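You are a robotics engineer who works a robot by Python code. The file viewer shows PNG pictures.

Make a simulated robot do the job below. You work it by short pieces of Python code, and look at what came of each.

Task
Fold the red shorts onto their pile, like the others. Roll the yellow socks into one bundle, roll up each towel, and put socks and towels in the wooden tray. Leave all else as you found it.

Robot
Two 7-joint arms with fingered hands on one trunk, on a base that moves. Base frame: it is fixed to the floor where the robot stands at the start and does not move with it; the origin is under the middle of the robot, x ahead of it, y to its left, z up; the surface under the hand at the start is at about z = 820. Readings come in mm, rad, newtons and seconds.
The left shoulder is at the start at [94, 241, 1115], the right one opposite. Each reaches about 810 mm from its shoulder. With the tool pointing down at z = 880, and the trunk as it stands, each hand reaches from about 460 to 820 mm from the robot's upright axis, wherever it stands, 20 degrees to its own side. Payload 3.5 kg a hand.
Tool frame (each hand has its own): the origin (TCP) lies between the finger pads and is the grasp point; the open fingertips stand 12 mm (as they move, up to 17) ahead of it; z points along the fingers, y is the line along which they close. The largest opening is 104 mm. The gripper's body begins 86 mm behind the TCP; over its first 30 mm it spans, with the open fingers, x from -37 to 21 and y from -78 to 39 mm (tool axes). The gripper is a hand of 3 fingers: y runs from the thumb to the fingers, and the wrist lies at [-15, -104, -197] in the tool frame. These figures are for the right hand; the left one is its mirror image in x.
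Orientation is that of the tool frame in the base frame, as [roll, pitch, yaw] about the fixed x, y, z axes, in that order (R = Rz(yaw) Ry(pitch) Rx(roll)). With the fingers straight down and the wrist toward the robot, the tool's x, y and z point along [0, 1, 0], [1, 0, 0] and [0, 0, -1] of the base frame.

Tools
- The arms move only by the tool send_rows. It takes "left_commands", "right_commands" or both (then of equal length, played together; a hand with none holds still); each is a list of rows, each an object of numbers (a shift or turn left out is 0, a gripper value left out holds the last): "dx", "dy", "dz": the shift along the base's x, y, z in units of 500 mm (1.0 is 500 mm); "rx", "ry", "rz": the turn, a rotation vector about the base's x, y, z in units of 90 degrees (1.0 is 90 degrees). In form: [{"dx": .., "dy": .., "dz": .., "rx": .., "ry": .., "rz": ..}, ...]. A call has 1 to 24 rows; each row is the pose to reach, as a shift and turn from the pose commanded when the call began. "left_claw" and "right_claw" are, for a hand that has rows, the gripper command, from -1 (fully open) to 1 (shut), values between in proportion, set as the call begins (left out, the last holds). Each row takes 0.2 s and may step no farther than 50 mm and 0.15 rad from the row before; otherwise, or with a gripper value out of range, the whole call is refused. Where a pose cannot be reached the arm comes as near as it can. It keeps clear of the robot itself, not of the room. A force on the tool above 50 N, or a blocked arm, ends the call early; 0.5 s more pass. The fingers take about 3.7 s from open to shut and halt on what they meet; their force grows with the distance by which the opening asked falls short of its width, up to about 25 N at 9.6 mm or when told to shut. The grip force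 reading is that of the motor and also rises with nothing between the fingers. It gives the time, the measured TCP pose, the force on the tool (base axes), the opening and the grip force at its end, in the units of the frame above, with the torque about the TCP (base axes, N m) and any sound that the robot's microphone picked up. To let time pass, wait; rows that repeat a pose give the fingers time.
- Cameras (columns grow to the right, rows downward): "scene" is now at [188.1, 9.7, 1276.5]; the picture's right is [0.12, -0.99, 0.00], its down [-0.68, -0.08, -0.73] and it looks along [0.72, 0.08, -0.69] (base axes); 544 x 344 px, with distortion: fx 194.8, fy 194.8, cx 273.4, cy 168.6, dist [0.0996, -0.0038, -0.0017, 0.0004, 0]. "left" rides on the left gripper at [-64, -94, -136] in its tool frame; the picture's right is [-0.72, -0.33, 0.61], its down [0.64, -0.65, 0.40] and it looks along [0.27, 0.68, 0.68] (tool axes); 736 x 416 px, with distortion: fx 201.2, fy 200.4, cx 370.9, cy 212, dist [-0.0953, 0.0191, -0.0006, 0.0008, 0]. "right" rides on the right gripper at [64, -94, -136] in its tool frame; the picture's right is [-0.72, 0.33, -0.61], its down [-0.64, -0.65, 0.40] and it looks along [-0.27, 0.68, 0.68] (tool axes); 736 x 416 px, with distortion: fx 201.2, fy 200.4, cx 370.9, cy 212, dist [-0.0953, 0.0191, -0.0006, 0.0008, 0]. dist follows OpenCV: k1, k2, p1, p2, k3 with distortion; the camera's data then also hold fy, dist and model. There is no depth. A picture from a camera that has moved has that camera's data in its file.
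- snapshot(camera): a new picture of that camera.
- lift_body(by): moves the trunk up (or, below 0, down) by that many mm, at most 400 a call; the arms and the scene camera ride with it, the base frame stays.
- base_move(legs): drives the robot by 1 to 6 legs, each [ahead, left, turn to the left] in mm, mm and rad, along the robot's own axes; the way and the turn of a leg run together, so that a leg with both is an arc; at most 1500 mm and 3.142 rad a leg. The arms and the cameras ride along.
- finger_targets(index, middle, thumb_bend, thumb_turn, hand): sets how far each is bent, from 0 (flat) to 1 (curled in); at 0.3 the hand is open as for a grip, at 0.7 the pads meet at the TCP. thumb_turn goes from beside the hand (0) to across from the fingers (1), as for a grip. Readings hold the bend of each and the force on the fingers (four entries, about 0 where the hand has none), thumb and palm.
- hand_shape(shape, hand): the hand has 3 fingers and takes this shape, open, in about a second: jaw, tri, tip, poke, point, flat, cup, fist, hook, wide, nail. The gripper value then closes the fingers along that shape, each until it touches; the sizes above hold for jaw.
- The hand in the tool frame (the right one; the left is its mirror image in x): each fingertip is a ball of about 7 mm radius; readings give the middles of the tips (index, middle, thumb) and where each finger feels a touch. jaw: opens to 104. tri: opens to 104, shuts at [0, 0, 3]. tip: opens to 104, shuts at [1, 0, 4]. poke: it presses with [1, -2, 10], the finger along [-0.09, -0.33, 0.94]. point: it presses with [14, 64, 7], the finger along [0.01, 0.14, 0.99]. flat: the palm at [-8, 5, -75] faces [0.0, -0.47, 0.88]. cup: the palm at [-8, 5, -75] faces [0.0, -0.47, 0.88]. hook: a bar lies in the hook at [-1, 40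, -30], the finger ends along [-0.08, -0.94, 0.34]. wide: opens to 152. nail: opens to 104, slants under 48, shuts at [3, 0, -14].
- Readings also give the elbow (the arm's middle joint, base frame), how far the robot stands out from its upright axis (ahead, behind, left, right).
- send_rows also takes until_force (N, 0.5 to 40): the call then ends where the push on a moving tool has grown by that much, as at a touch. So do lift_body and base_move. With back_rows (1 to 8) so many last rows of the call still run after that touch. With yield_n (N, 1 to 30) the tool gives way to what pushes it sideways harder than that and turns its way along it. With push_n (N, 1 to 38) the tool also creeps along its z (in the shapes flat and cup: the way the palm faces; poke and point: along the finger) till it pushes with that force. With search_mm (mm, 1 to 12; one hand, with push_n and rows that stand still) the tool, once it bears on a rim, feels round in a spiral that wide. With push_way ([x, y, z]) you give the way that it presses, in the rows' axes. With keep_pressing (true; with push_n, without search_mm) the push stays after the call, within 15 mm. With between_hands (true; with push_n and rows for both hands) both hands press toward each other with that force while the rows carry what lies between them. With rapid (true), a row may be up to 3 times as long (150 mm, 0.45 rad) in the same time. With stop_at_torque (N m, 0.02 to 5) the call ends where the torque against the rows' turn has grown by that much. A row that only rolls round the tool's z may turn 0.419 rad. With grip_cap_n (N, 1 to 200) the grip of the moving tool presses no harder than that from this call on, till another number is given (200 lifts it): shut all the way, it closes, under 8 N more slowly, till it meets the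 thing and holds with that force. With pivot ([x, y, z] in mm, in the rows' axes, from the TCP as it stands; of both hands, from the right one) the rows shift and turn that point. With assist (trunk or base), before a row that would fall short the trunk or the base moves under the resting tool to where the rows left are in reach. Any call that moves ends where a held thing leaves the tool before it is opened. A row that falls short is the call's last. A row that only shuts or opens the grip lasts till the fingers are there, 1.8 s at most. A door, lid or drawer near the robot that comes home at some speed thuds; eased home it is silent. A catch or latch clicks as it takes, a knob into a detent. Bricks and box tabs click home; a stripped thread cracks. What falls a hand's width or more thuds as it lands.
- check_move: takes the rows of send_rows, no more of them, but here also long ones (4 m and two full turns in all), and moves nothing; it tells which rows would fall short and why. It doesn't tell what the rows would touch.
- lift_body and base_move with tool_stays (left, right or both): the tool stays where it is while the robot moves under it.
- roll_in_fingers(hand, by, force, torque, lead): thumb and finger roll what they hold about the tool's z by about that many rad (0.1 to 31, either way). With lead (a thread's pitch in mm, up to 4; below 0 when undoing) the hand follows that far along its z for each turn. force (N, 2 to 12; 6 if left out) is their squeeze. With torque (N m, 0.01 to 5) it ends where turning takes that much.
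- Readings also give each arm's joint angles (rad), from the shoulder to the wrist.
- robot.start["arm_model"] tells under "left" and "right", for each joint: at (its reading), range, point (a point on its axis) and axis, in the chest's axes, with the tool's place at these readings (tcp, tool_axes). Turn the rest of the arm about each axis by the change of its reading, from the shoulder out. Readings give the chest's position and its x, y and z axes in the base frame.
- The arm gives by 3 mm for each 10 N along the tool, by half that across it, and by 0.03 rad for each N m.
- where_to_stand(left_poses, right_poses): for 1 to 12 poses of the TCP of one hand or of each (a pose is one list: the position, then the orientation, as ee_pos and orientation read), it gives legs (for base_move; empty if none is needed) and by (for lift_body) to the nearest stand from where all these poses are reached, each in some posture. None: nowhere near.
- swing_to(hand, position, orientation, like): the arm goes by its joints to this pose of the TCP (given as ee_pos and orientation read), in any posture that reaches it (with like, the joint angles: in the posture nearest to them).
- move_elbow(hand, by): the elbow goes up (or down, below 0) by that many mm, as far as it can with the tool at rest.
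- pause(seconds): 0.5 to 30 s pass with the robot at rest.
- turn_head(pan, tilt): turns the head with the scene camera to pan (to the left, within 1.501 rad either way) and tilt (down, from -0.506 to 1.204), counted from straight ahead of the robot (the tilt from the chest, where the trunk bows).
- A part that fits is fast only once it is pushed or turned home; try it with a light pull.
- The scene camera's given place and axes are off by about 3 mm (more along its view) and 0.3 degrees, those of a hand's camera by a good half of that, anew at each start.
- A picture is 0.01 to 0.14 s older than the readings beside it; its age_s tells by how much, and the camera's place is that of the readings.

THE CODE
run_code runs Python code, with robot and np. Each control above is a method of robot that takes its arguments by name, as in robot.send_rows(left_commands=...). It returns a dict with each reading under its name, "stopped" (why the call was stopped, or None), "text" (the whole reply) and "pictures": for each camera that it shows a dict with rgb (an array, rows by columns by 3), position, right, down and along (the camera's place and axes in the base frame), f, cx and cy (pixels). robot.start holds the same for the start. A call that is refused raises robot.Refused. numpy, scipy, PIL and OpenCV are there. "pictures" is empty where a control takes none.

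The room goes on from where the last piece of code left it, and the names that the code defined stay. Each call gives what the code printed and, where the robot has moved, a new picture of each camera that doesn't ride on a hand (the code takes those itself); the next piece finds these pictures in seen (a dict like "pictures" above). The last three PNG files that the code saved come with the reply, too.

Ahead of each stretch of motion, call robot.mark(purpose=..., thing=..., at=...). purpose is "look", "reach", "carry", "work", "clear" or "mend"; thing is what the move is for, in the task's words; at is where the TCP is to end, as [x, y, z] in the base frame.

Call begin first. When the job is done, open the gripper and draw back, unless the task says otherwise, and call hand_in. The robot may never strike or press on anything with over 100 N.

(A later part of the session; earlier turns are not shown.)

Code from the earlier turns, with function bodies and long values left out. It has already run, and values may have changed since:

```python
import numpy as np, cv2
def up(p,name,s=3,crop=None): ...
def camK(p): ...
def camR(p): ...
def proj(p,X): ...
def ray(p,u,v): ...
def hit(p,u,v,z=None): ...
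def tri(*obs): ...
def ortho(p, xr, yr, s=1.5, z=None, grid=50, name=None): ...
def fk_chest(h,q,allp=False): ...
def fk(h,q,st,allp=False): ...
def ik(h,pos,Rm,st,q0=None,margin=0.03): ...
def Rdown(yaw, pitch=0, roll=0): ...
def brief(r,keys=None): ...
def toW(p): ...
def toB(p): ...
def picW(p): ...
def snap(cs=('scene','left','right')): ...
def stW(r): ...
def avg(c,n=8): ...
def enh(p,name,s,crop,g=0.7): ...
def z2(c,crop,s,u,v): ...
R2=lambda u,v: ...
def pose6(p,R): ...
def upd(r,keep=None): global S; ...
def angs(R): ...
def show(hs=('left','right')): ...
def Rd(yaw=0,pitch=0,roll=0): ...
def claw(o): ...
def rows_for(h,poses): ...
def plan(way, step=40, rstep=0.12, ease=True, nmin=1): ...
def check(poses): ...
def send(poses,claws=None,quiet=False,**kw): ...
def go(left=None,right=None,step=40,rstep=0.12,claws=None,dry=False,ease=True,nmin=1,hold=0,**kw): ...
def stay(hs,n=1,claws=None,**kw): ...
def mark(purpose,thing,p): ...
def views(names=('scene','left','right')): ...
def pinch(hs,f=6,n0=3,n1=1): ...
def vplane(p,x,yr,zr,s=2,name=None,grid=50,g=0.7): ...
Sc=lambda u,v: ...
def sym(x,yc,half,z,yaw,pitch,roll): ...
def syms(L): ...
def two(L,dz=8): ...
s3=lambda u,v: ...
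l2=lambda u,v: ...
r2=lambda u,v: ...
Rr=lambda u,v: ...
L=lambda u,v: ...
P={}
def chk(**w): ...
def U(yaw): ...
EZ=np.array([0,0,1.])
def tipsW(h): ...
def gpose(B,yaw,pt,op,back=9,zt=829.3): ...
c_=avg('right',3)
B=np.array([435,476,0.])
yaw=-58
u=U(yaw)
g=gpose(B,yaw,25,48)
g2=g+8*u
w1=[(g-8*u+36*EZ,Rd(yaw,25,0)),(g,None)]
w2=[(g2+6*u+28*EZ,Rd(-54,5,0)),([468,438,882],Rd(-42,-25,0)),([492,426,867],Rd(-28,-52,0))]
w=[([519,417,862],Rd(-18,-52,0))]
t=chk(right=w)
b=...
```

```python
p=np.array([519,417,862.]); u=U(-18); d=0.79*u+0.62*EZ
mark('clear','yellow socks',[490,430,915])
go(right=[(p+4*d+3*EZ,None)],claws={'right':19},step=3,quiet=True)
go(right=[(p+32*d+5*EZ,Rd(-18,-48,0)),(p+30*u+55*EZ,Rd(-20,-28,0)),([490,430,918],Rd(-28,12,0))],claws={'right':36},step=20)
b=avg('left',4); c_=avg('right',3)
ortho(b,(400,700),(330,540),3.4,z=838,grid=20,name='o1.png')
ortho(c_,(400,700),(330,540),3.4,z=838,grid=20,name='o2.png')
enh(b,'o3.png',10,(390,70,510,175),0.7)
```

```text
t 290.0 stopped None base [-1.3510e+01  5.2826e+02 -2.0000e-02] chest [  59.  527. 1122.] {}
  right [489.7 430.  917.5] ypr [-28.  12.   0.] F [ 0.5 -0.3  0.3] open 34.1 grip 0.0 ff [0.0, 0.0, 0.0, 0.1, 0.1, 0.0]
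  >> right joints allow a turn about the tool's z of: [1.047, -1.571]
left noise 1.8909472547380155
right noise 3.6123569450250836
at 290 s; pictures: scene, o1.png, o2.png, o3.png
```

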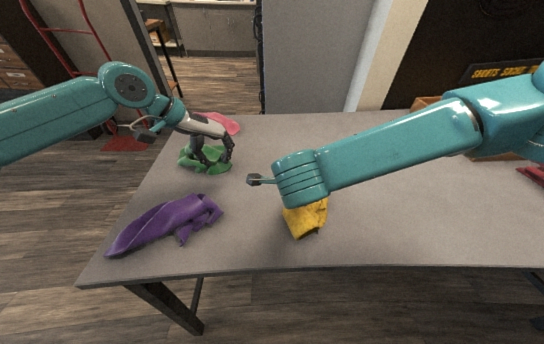

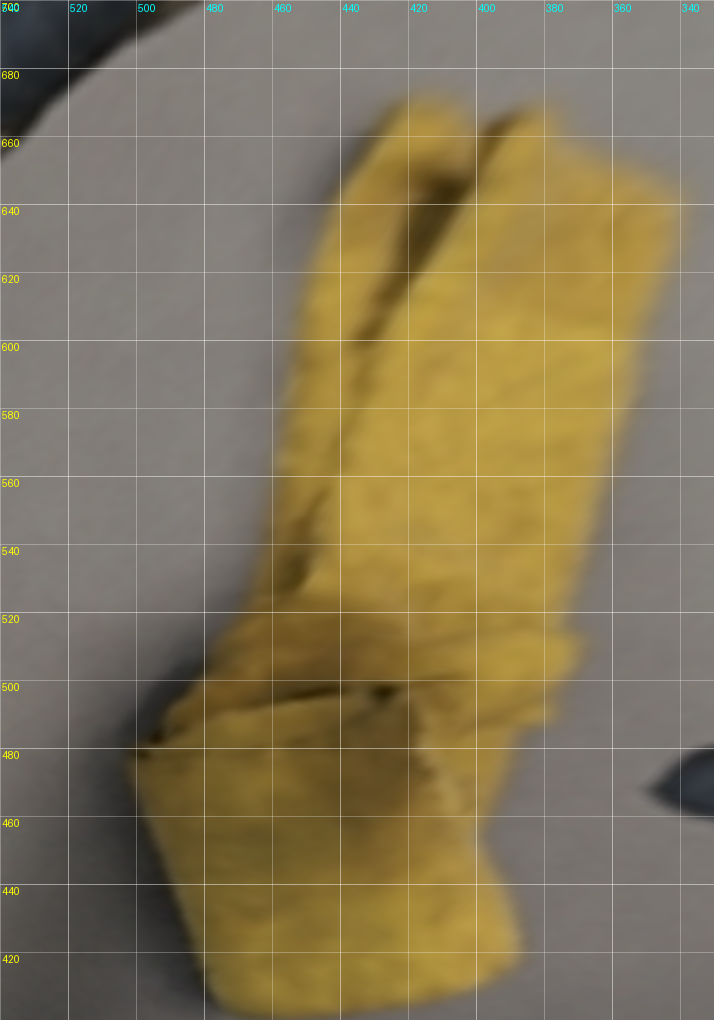

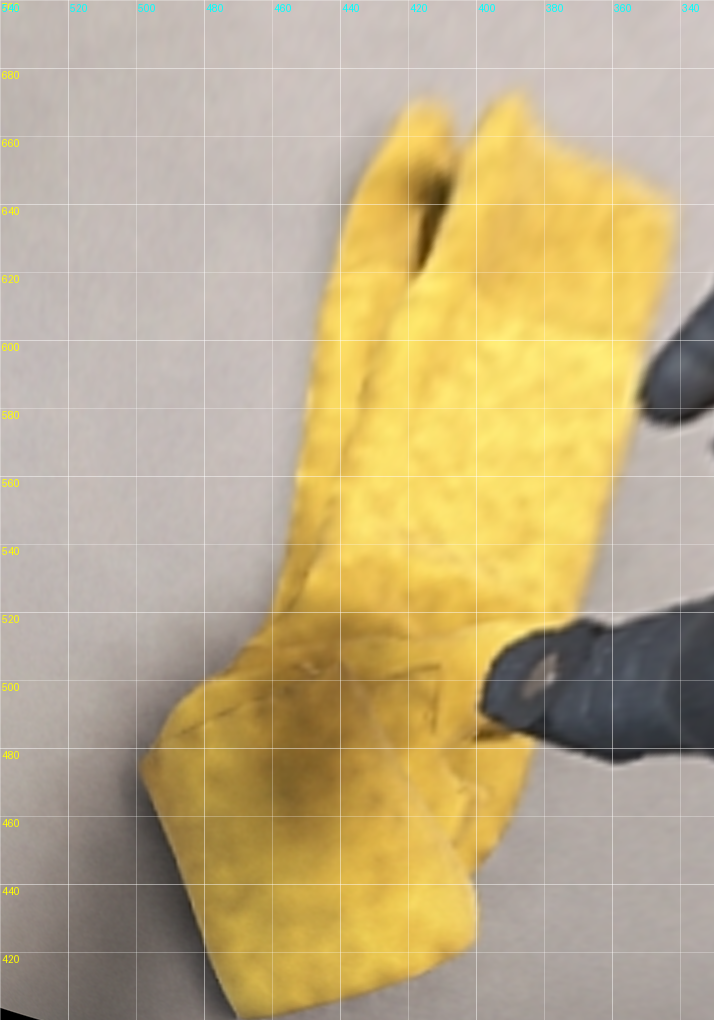

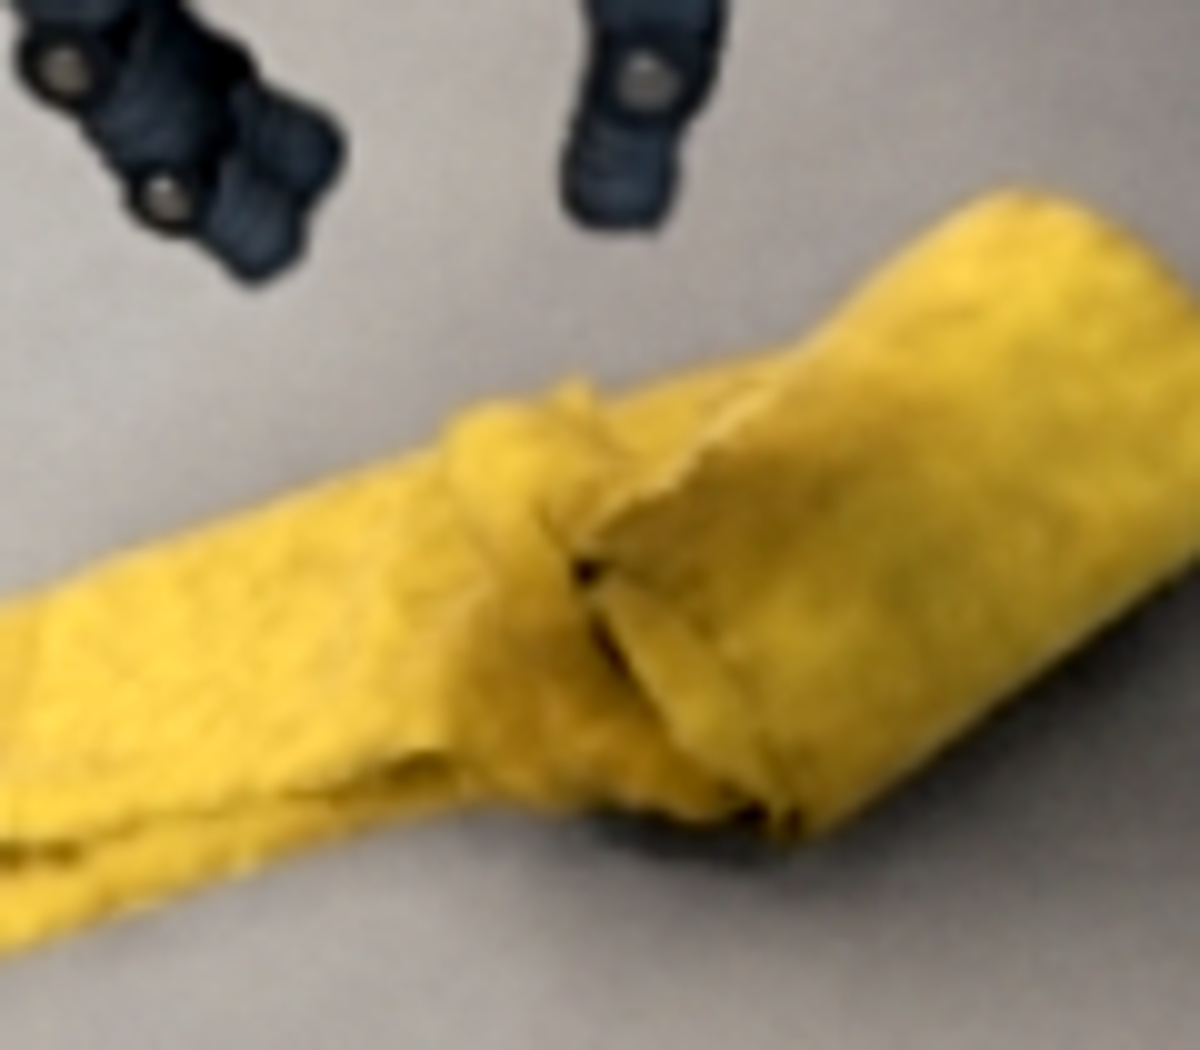

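```python
B=np.array([441,485,0.]); yaw=-64; u=U(yaw)
g=B+16*u+839.5*EZ
g2=B-2*u+839*EZ
w1=[(g+50*EZ,Rd(yaw,5,0)),(g,None)]
t=check(plan({'right':w1+[(g2,None)]},100,0.4)); print(t[:300] if 'short' in t else 'ok')
if 'short' not in t:
    mark('mend','yellow socks',g2)
    go(right=w1[:1],claws={'right':90},step=10,rstep=0.08,quiet=True)
    go(right=w1[1:],step=15)
    print(tipsW('right'))
    go(right=[(g2,None)],claws={'right':12},step=1.6,ease=False,hold=3)
    print(tipsW('right'))
    views()
```

```text
ok
t 293.7 stopped None base [-1.3510e+01  5.2826e+02 -2.0000e-02] chest [  59.  527. 1121.] {}
  right [447.8 470.5 839.4] ypr [-64.   5.   0.] F [ 0.3 -0.1  1.5] open 92.2 grip 0.1 ff [0.0, 0.0, 0.1, 0.1, 0.0, 0.0]
  >> right joints allow a turn about the tool's z of: [0.349, -2.269]
[[476.37018325 426.89802989 839.58721112]
 [461.06915721 418.33931248 840.34678881]
 [425.36980681 518.02301511 830.91780105]]
t 297.2 stopped None base [-1.3510e+01  5.2826e+02 -2.0000e-02] chest [  59.  527. 1121.] {}
  right [439.7 486.8 839.1] ypr [-64.   5.   0.] F [ 0.3 -0.9  1.8] open 4.0 grip 1.0 ff [0.0, 0.0, 0.1, 0.0, 0.1, 0.0]
  >> right joints allow a turn about the tool's z of: [0.349, -2.269]
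[[448.53423927 482.9737905  835.14113803]
 [432.24769797 475.99144397 835.43338725]
 [432.45764607 502.35549132 833.55910628]]
at 297 s; pictures: scene, o1.png, o2.png, o3.png
```

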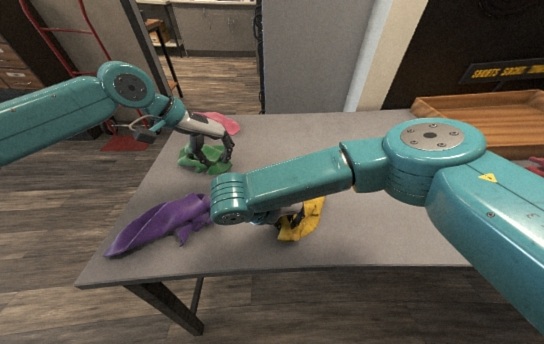

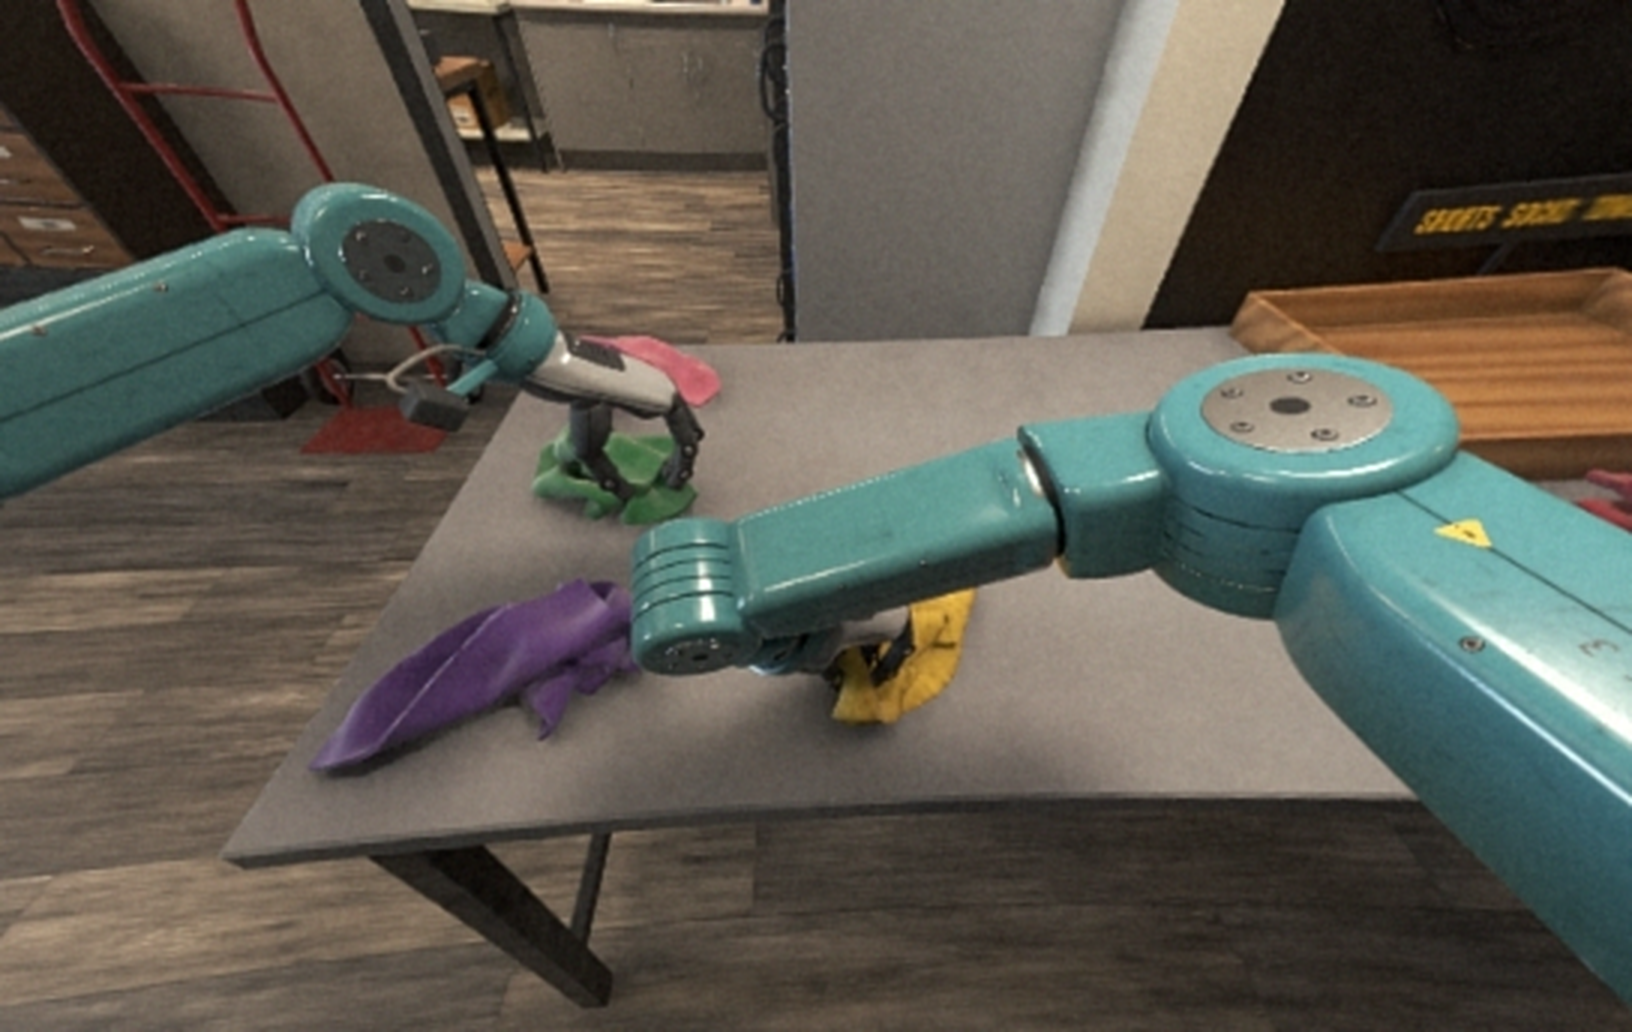

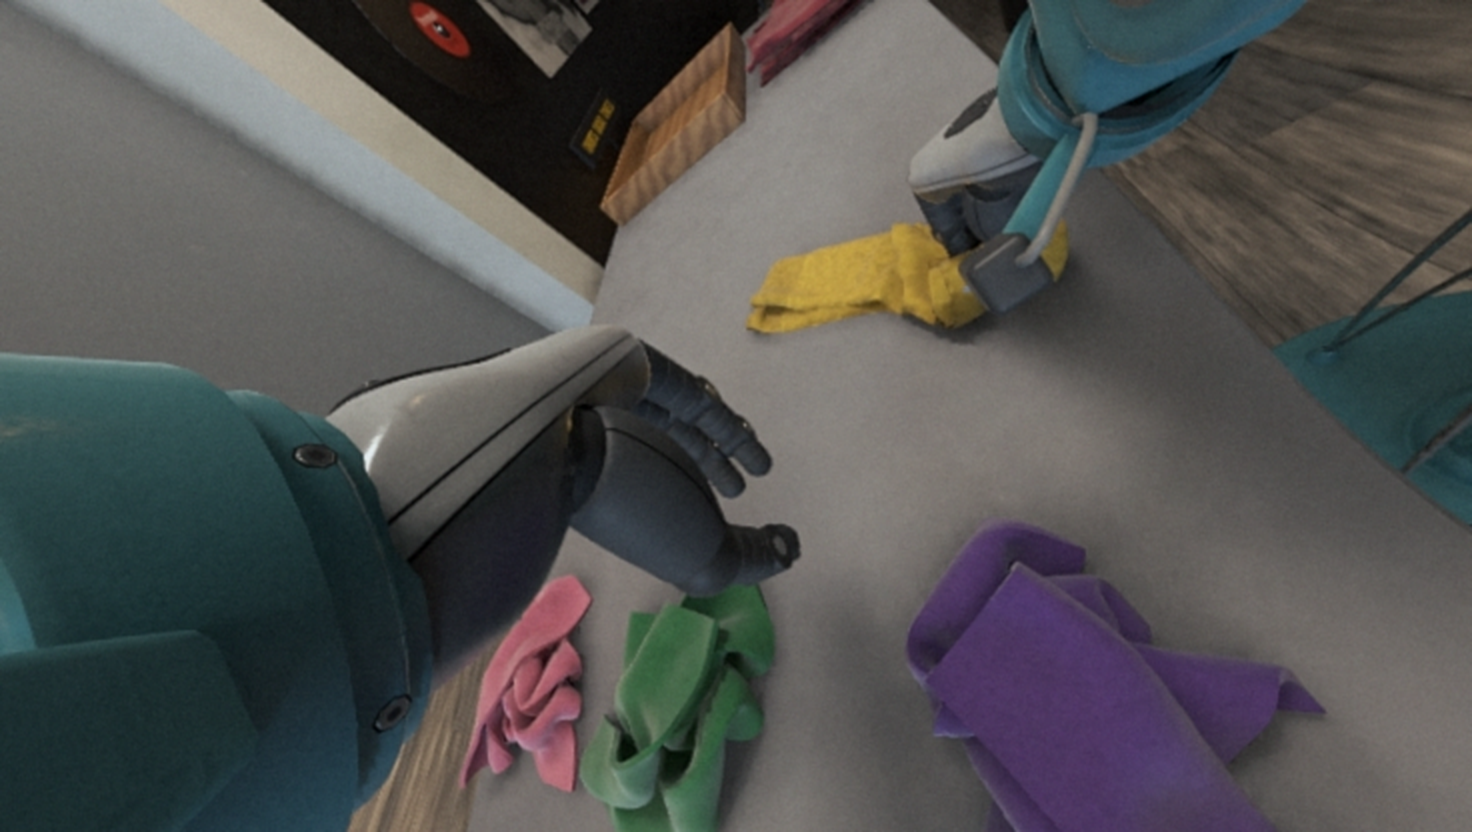

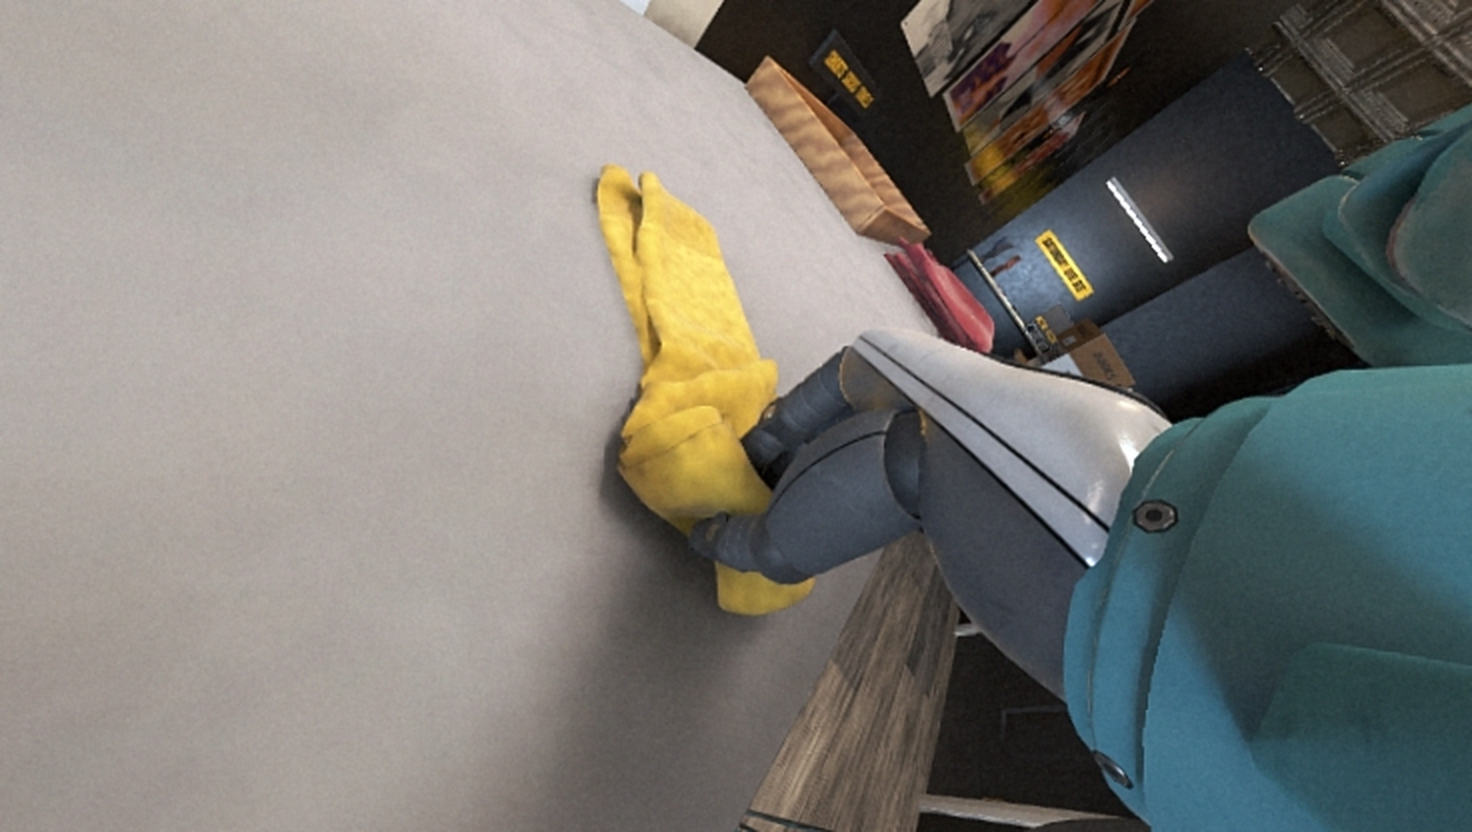

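```python
p0=np.array([440,487,839.]); u=U(-62)
w=[(p0+4*u+30*EZ,Rd(-62,-4,0)),(p0+14*u+58*EZ,Rd(-58,-15,0))]
mark('work','yellow socks',w[-1][0])
go(right=w,step=15)
a=avg('scene',5); b=avg('left',4); c_=avg('right',3)
enh(a,'o1.png',11,(255,160,355,250),0.8)
enh(b,'o2.png',9,(400,70,550,190),0.7)
enh(c_,'o3.png',6,(270,130,450,330),0.9)
```

```text
t 298.8 stopped None base [-1.3510e+01  5.2826e+02 -2.0000e-02] chest [  59.  527. 1123.] {}
  right [446.2 474.3 896.7] ypr [-58. -15.  -0.] F [-0.2 -0.1 -0.7] open 3.1 grip 0.8 ff [0.1, 0.1, 0.1, 0.0, 0.1, 0.0]
  >> right joints allow a turn about the tool's z of: [0.698, -1.92]
scene noise 2.5532375740994073
left noise 2.1056233451783726
right noise 2.4629483260172798
at 299 s; pictures: scene, o1.png, o2.png, o3.png
```

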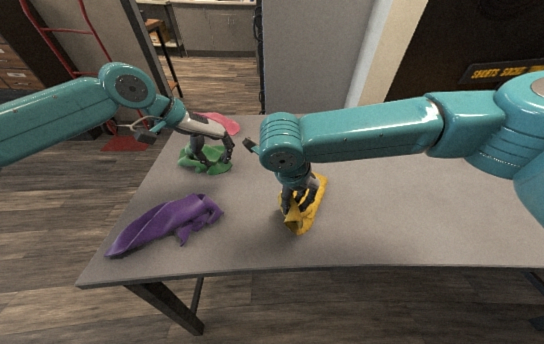

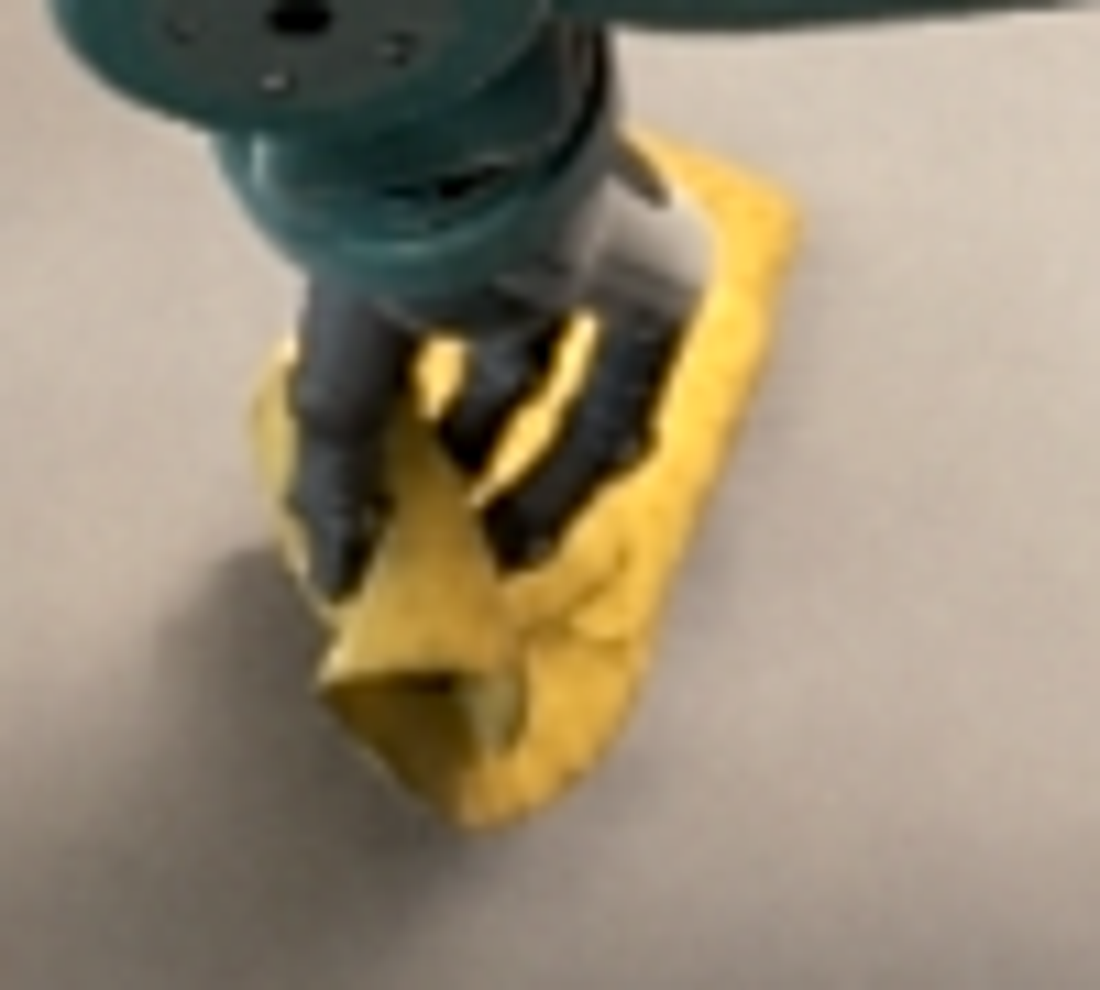

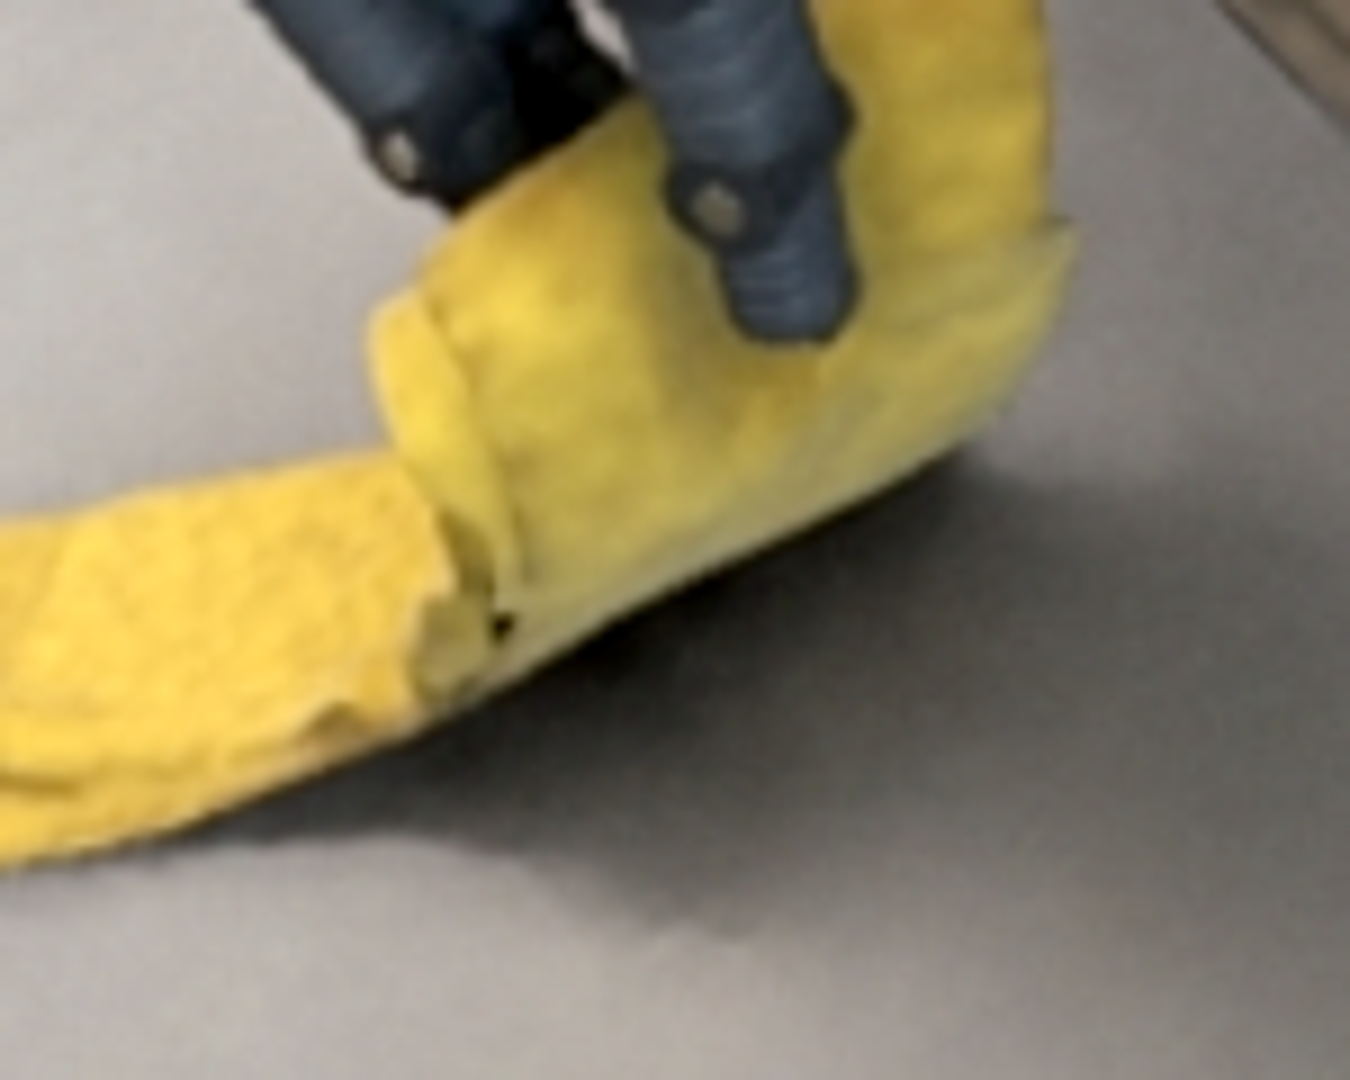

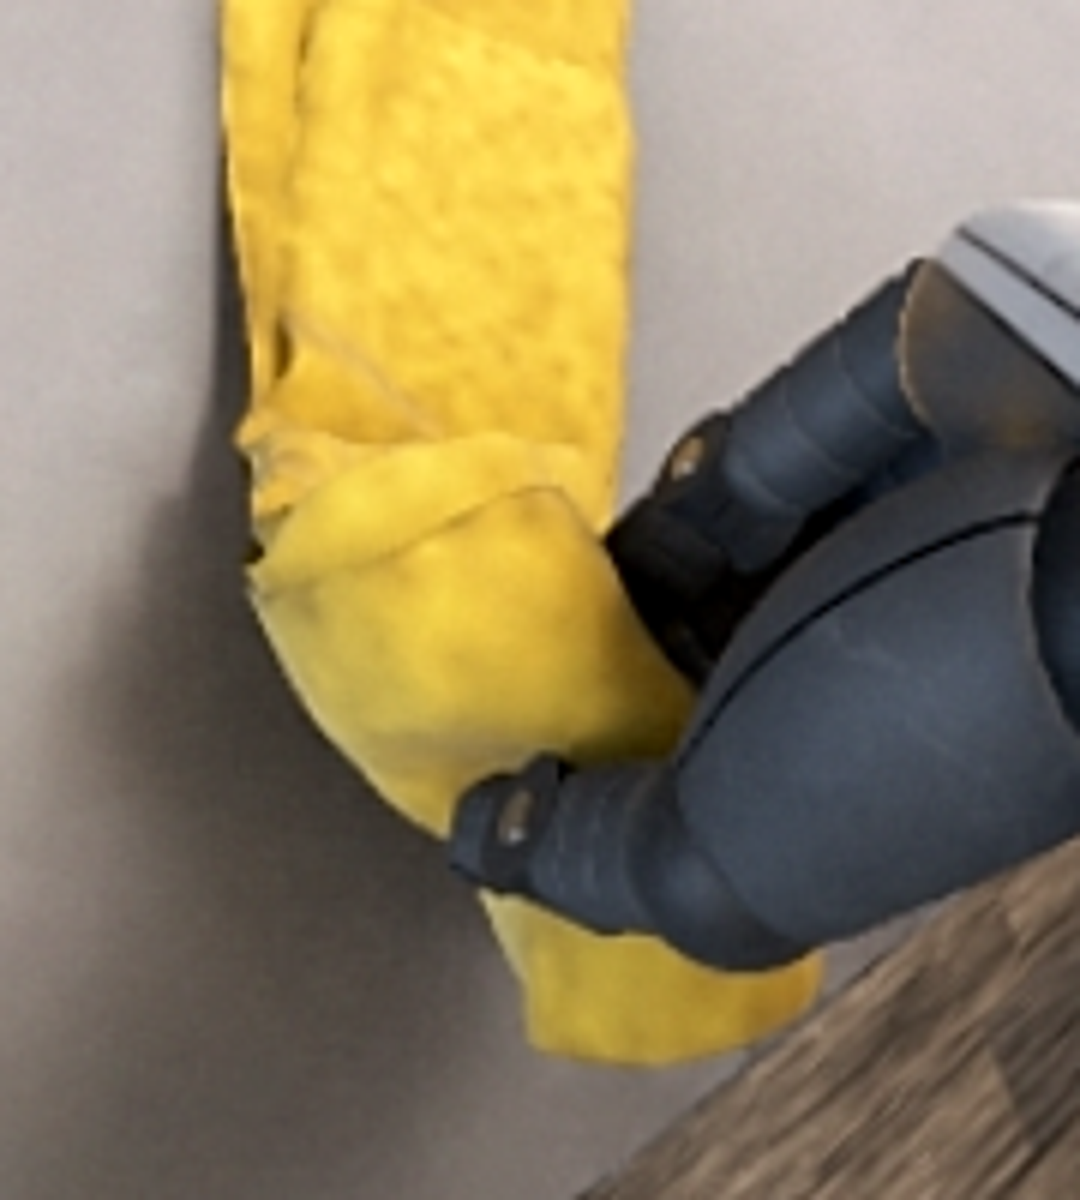

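```python
ortho(a,(380,680),(340,560),3.4,z=826,grid=20,name='o1.png')
ortho(c_,(380,680),(340,560),3.4,z=826,grid=20,name='o2.png')
ortho(b,(380,680),(340,560),3.4,z=826,grid=20,name='o3.png')
```

```text
at 299 s; pictures: o1.png, o2.png, o3.png
```

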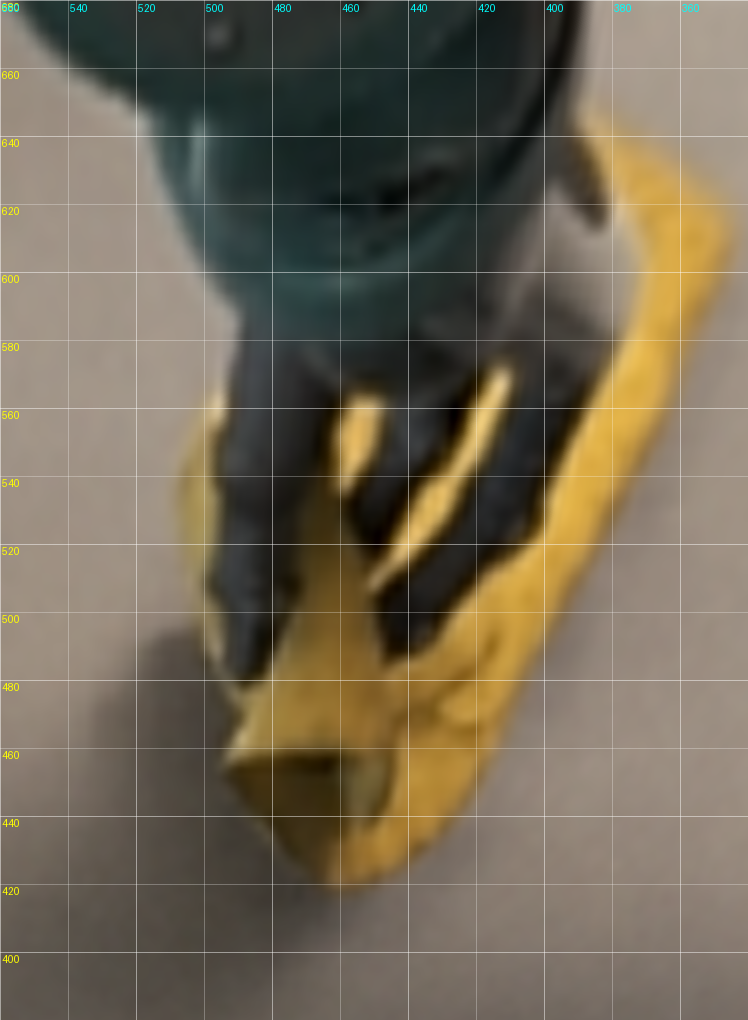

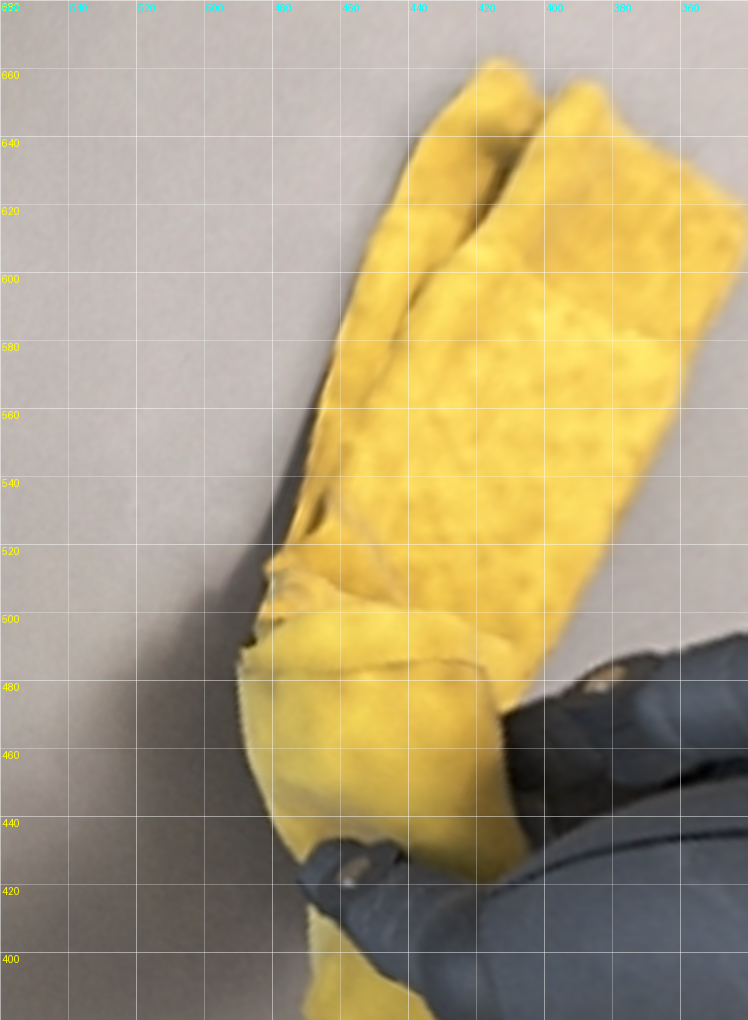

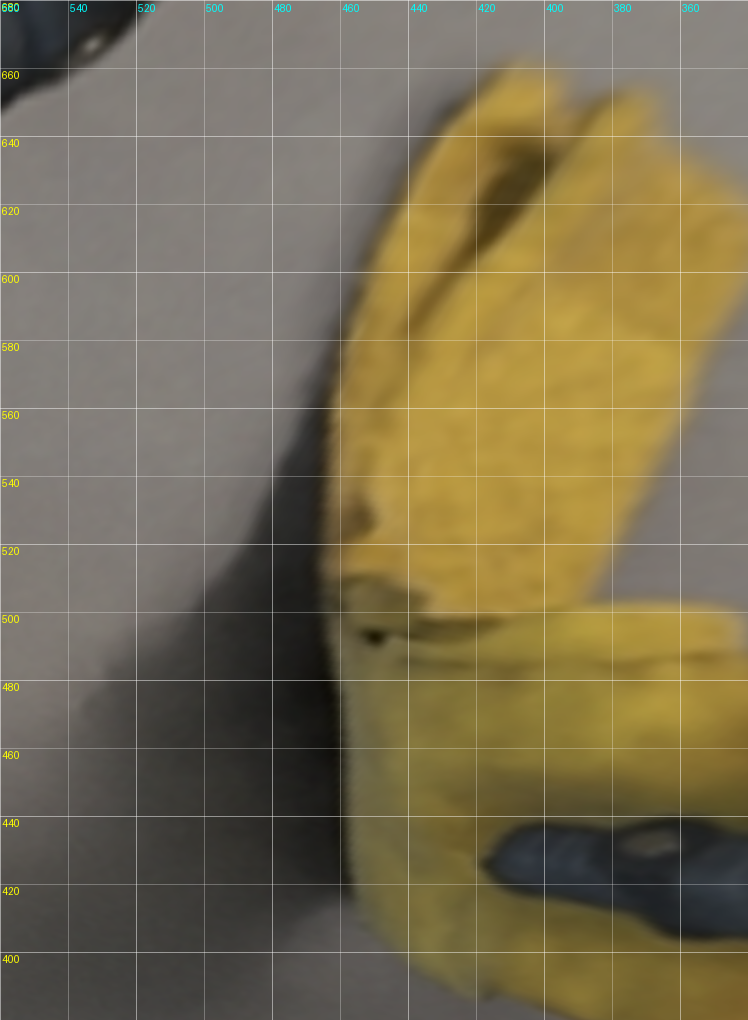

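```python
w=[([458,464,882],Rd(-48,-42,0)),([484,448,862],Rd(-34,-58,0))]
t=chk(right=w); print(t[:300] if 'short' in t else 'ok')
if 'short' not in t:
    mark('work','yellow socks',w[-1][0])
    go(right=w,step=12)
    a=avg('scene',5); b=avg('left',4); c_=avg('right',3)
    enh(a,'o1.png',12,(265,160,355,250),0.8)
    enh(b,'o2.png',9,(400,70,550,190),0.7)
    enh(c_,'o3.png',6,(270,130,450,330),0.9)
```

```text
ok
t 301.3 stopped None base [-1.3510e+01  5.2826e+02 -2.0000e-02] chest [  58.  527. 1123.] {}
  right [483.1 448.1 862.3] ypr [-34. -58.   1.] F [ 1.1 -1.2 -0.2] open 3.1 grip 0.0 ff [0.0, 0.0, 0.0, 0.0, 0.0, 0.0]
  >> right joints allow a turn about the tool's z of: [0.698, -2.094]
scene noise 2.556014520633835
left noise 6.056407643534002
right noise 3.4252695617335562
at 301 s; pictures: scene, o1.png, o2.png, o3.png
```

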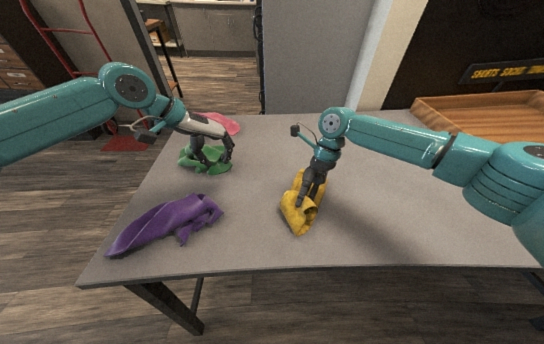

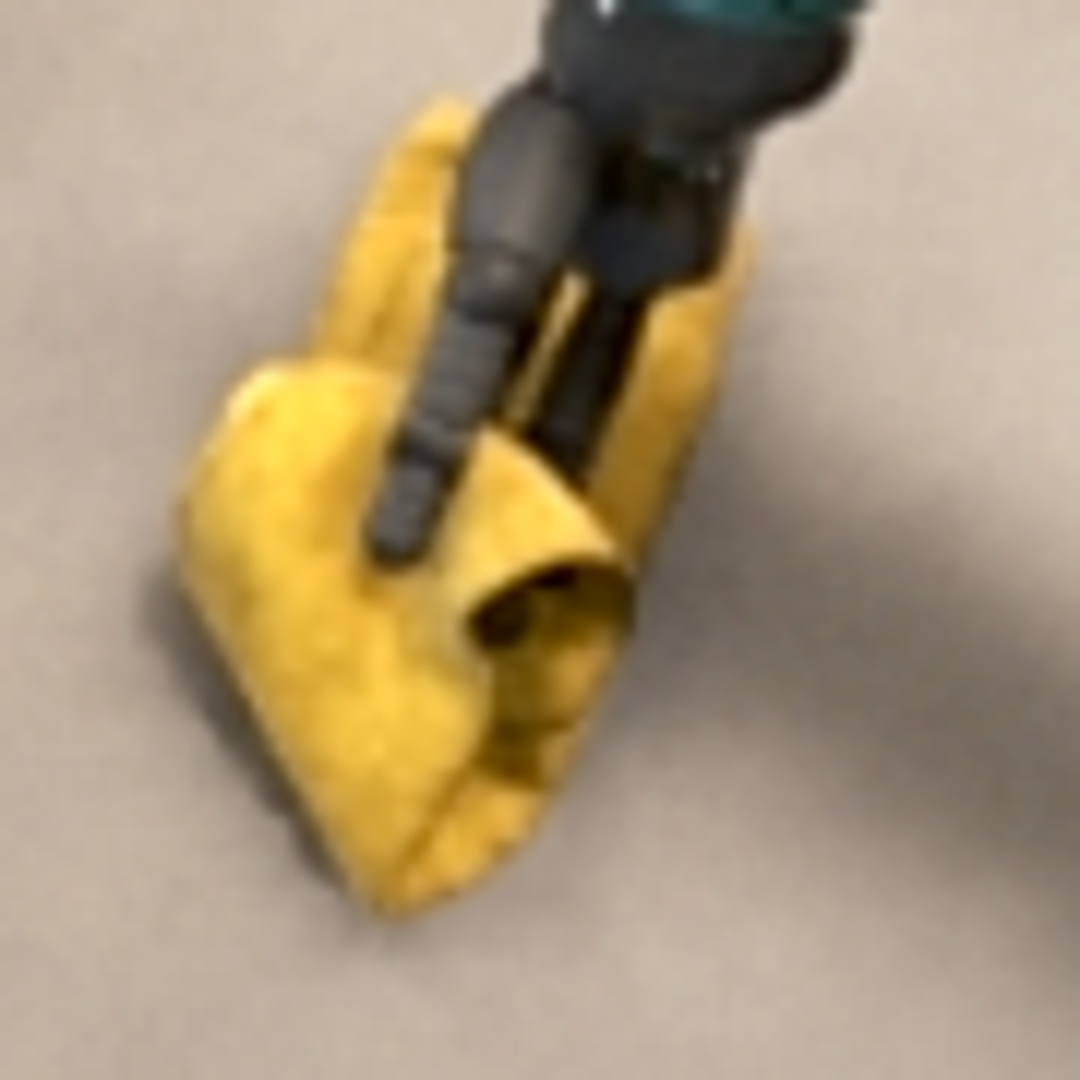

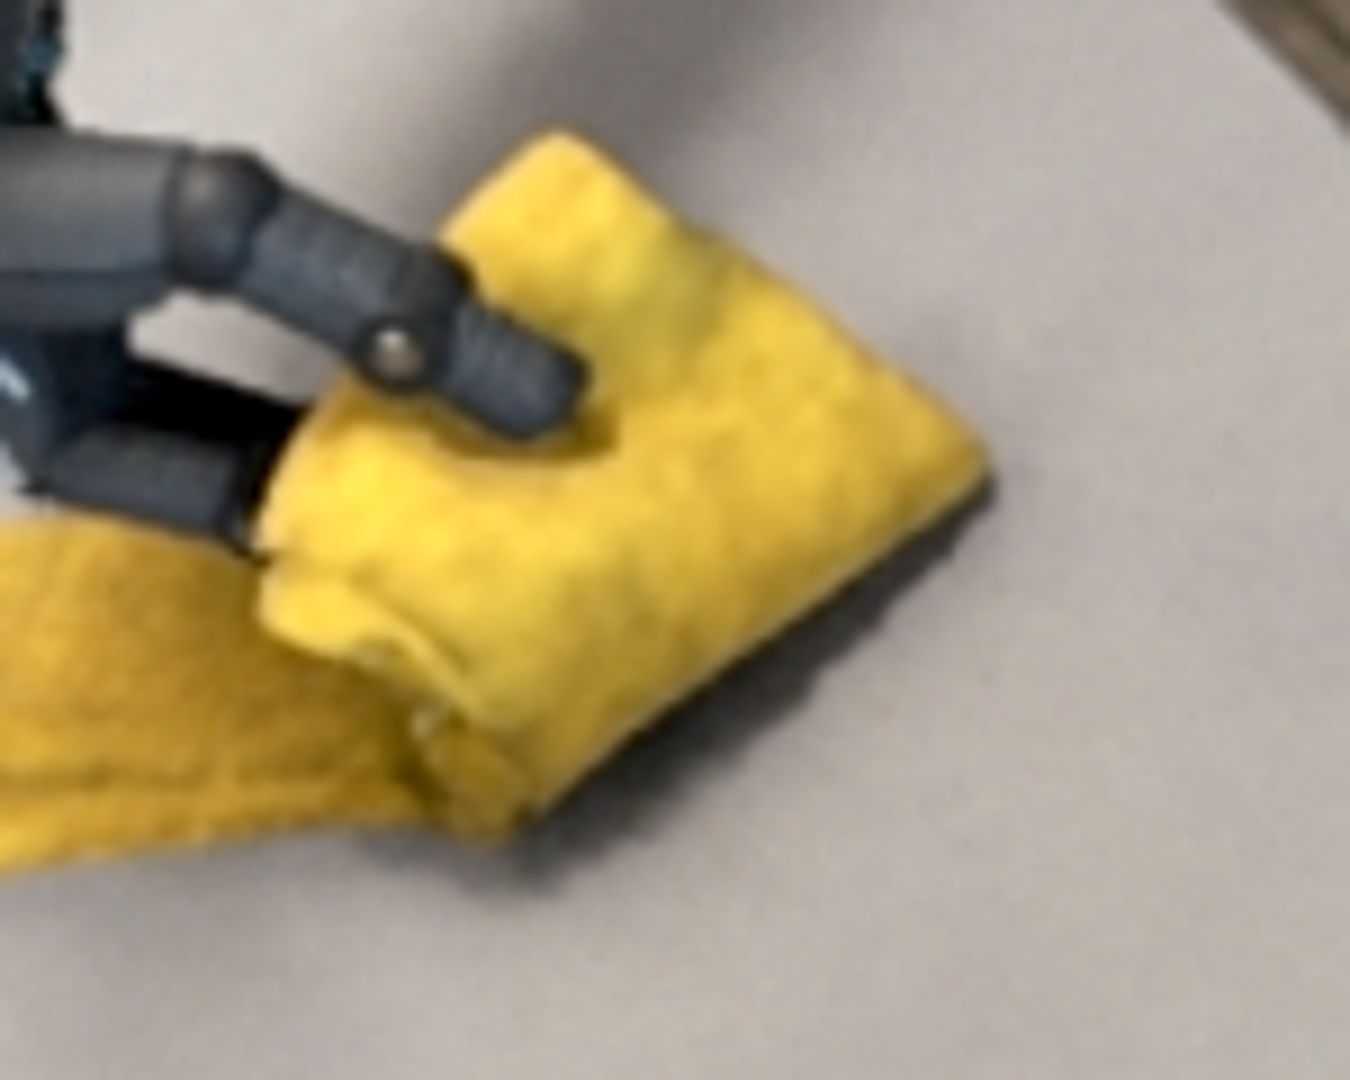

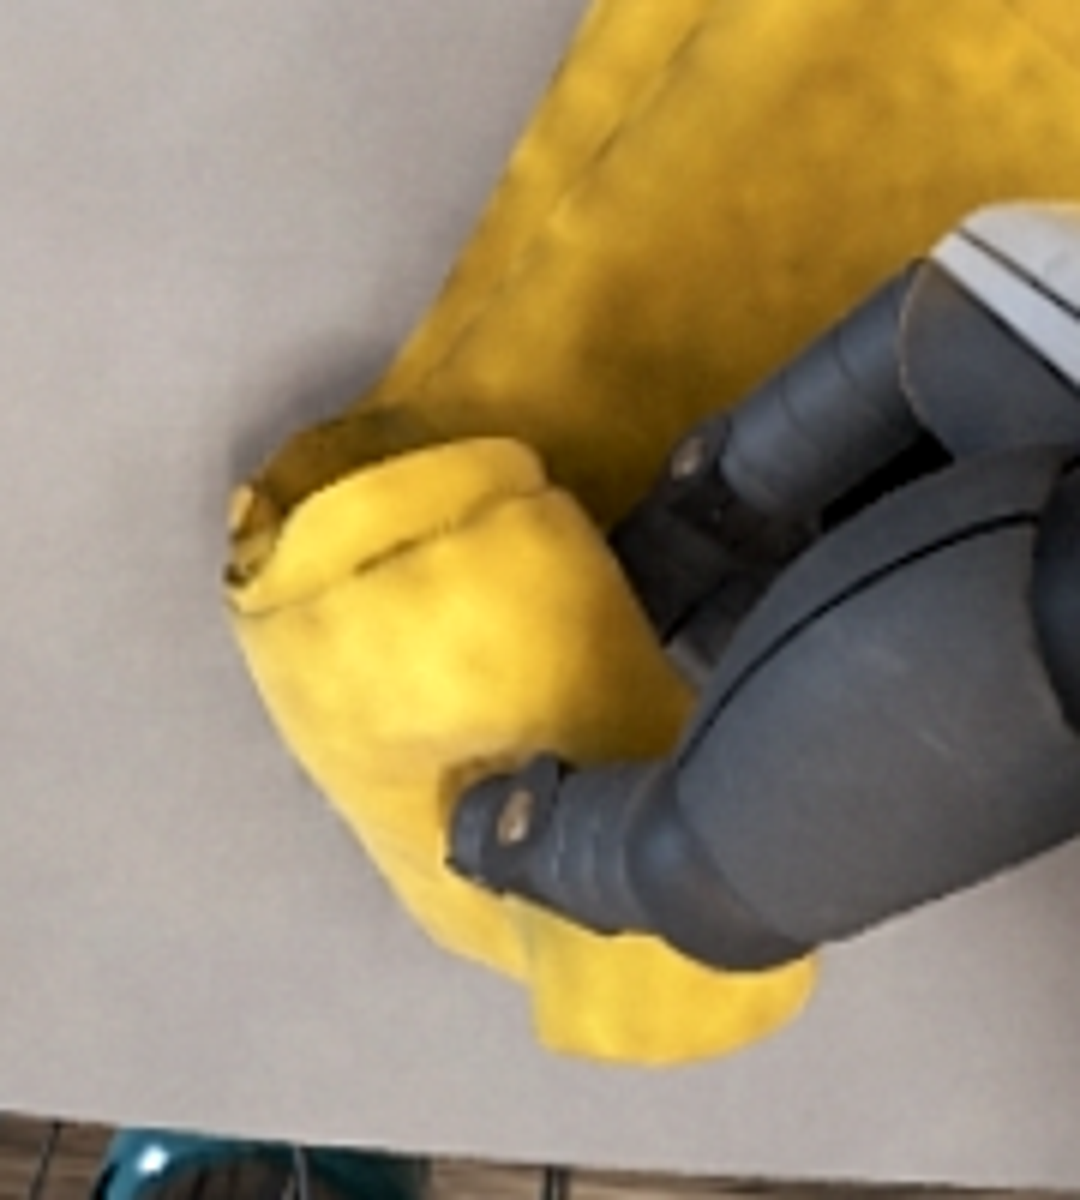

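```python
w=[([500,440,859],Rd(-20,-58,0))]
mark('work','yellow socks',w[-1][0])
go(right=w,step=10,quiet=True)
p=np.array([500,440,859.]); u=U(-20); d=0.85*u+0.53*EZ
mark('clear','yellow socks',[480,445,915])
go(right=[(p+4*d+4*EZ,None)],claws={'right':19},step=3,quiet=True)
go(right=[(p+36*d+4*EZ,Rd(-20,-54,0)),(p+40*u+55*EZ,Rd(-22,-32,0))],claws={'right':30},step=20)
a=avg('scene',5); b=avg('left',4); c_=avg('right',3)
enh(a,'o1.png',12,(265,160,355,250),0.8)
enh(b,'o2.png',9,(400,70,550,190),0.7)
ortho(c_,(400,700),(330,540),3.4,z=838,grid=20,name='o3.png')
```

```text
t 305.6 stopped None base [-1.3510e+01  5.2826e+02 -2.0000e-02] chest [  59.  527. 1121.] {}
  right [536.7 426.2 914.2] ypr [-22. -32.   0.] F [ 0.3  0.4 -0.5] open 27.3 grip 0.1 ff [0.0, 0.1, 0.0, 0.1, 0.0, 0.1]
  >> right joints allow a turn about the tool's z of: [1.047, -1.92]
scene noise 2.430282432740538
left noise 9.546685566471572
right noise 12.682925289158305
at 306 s; pictures: scene, o1.png, o2.png, o3.png
```

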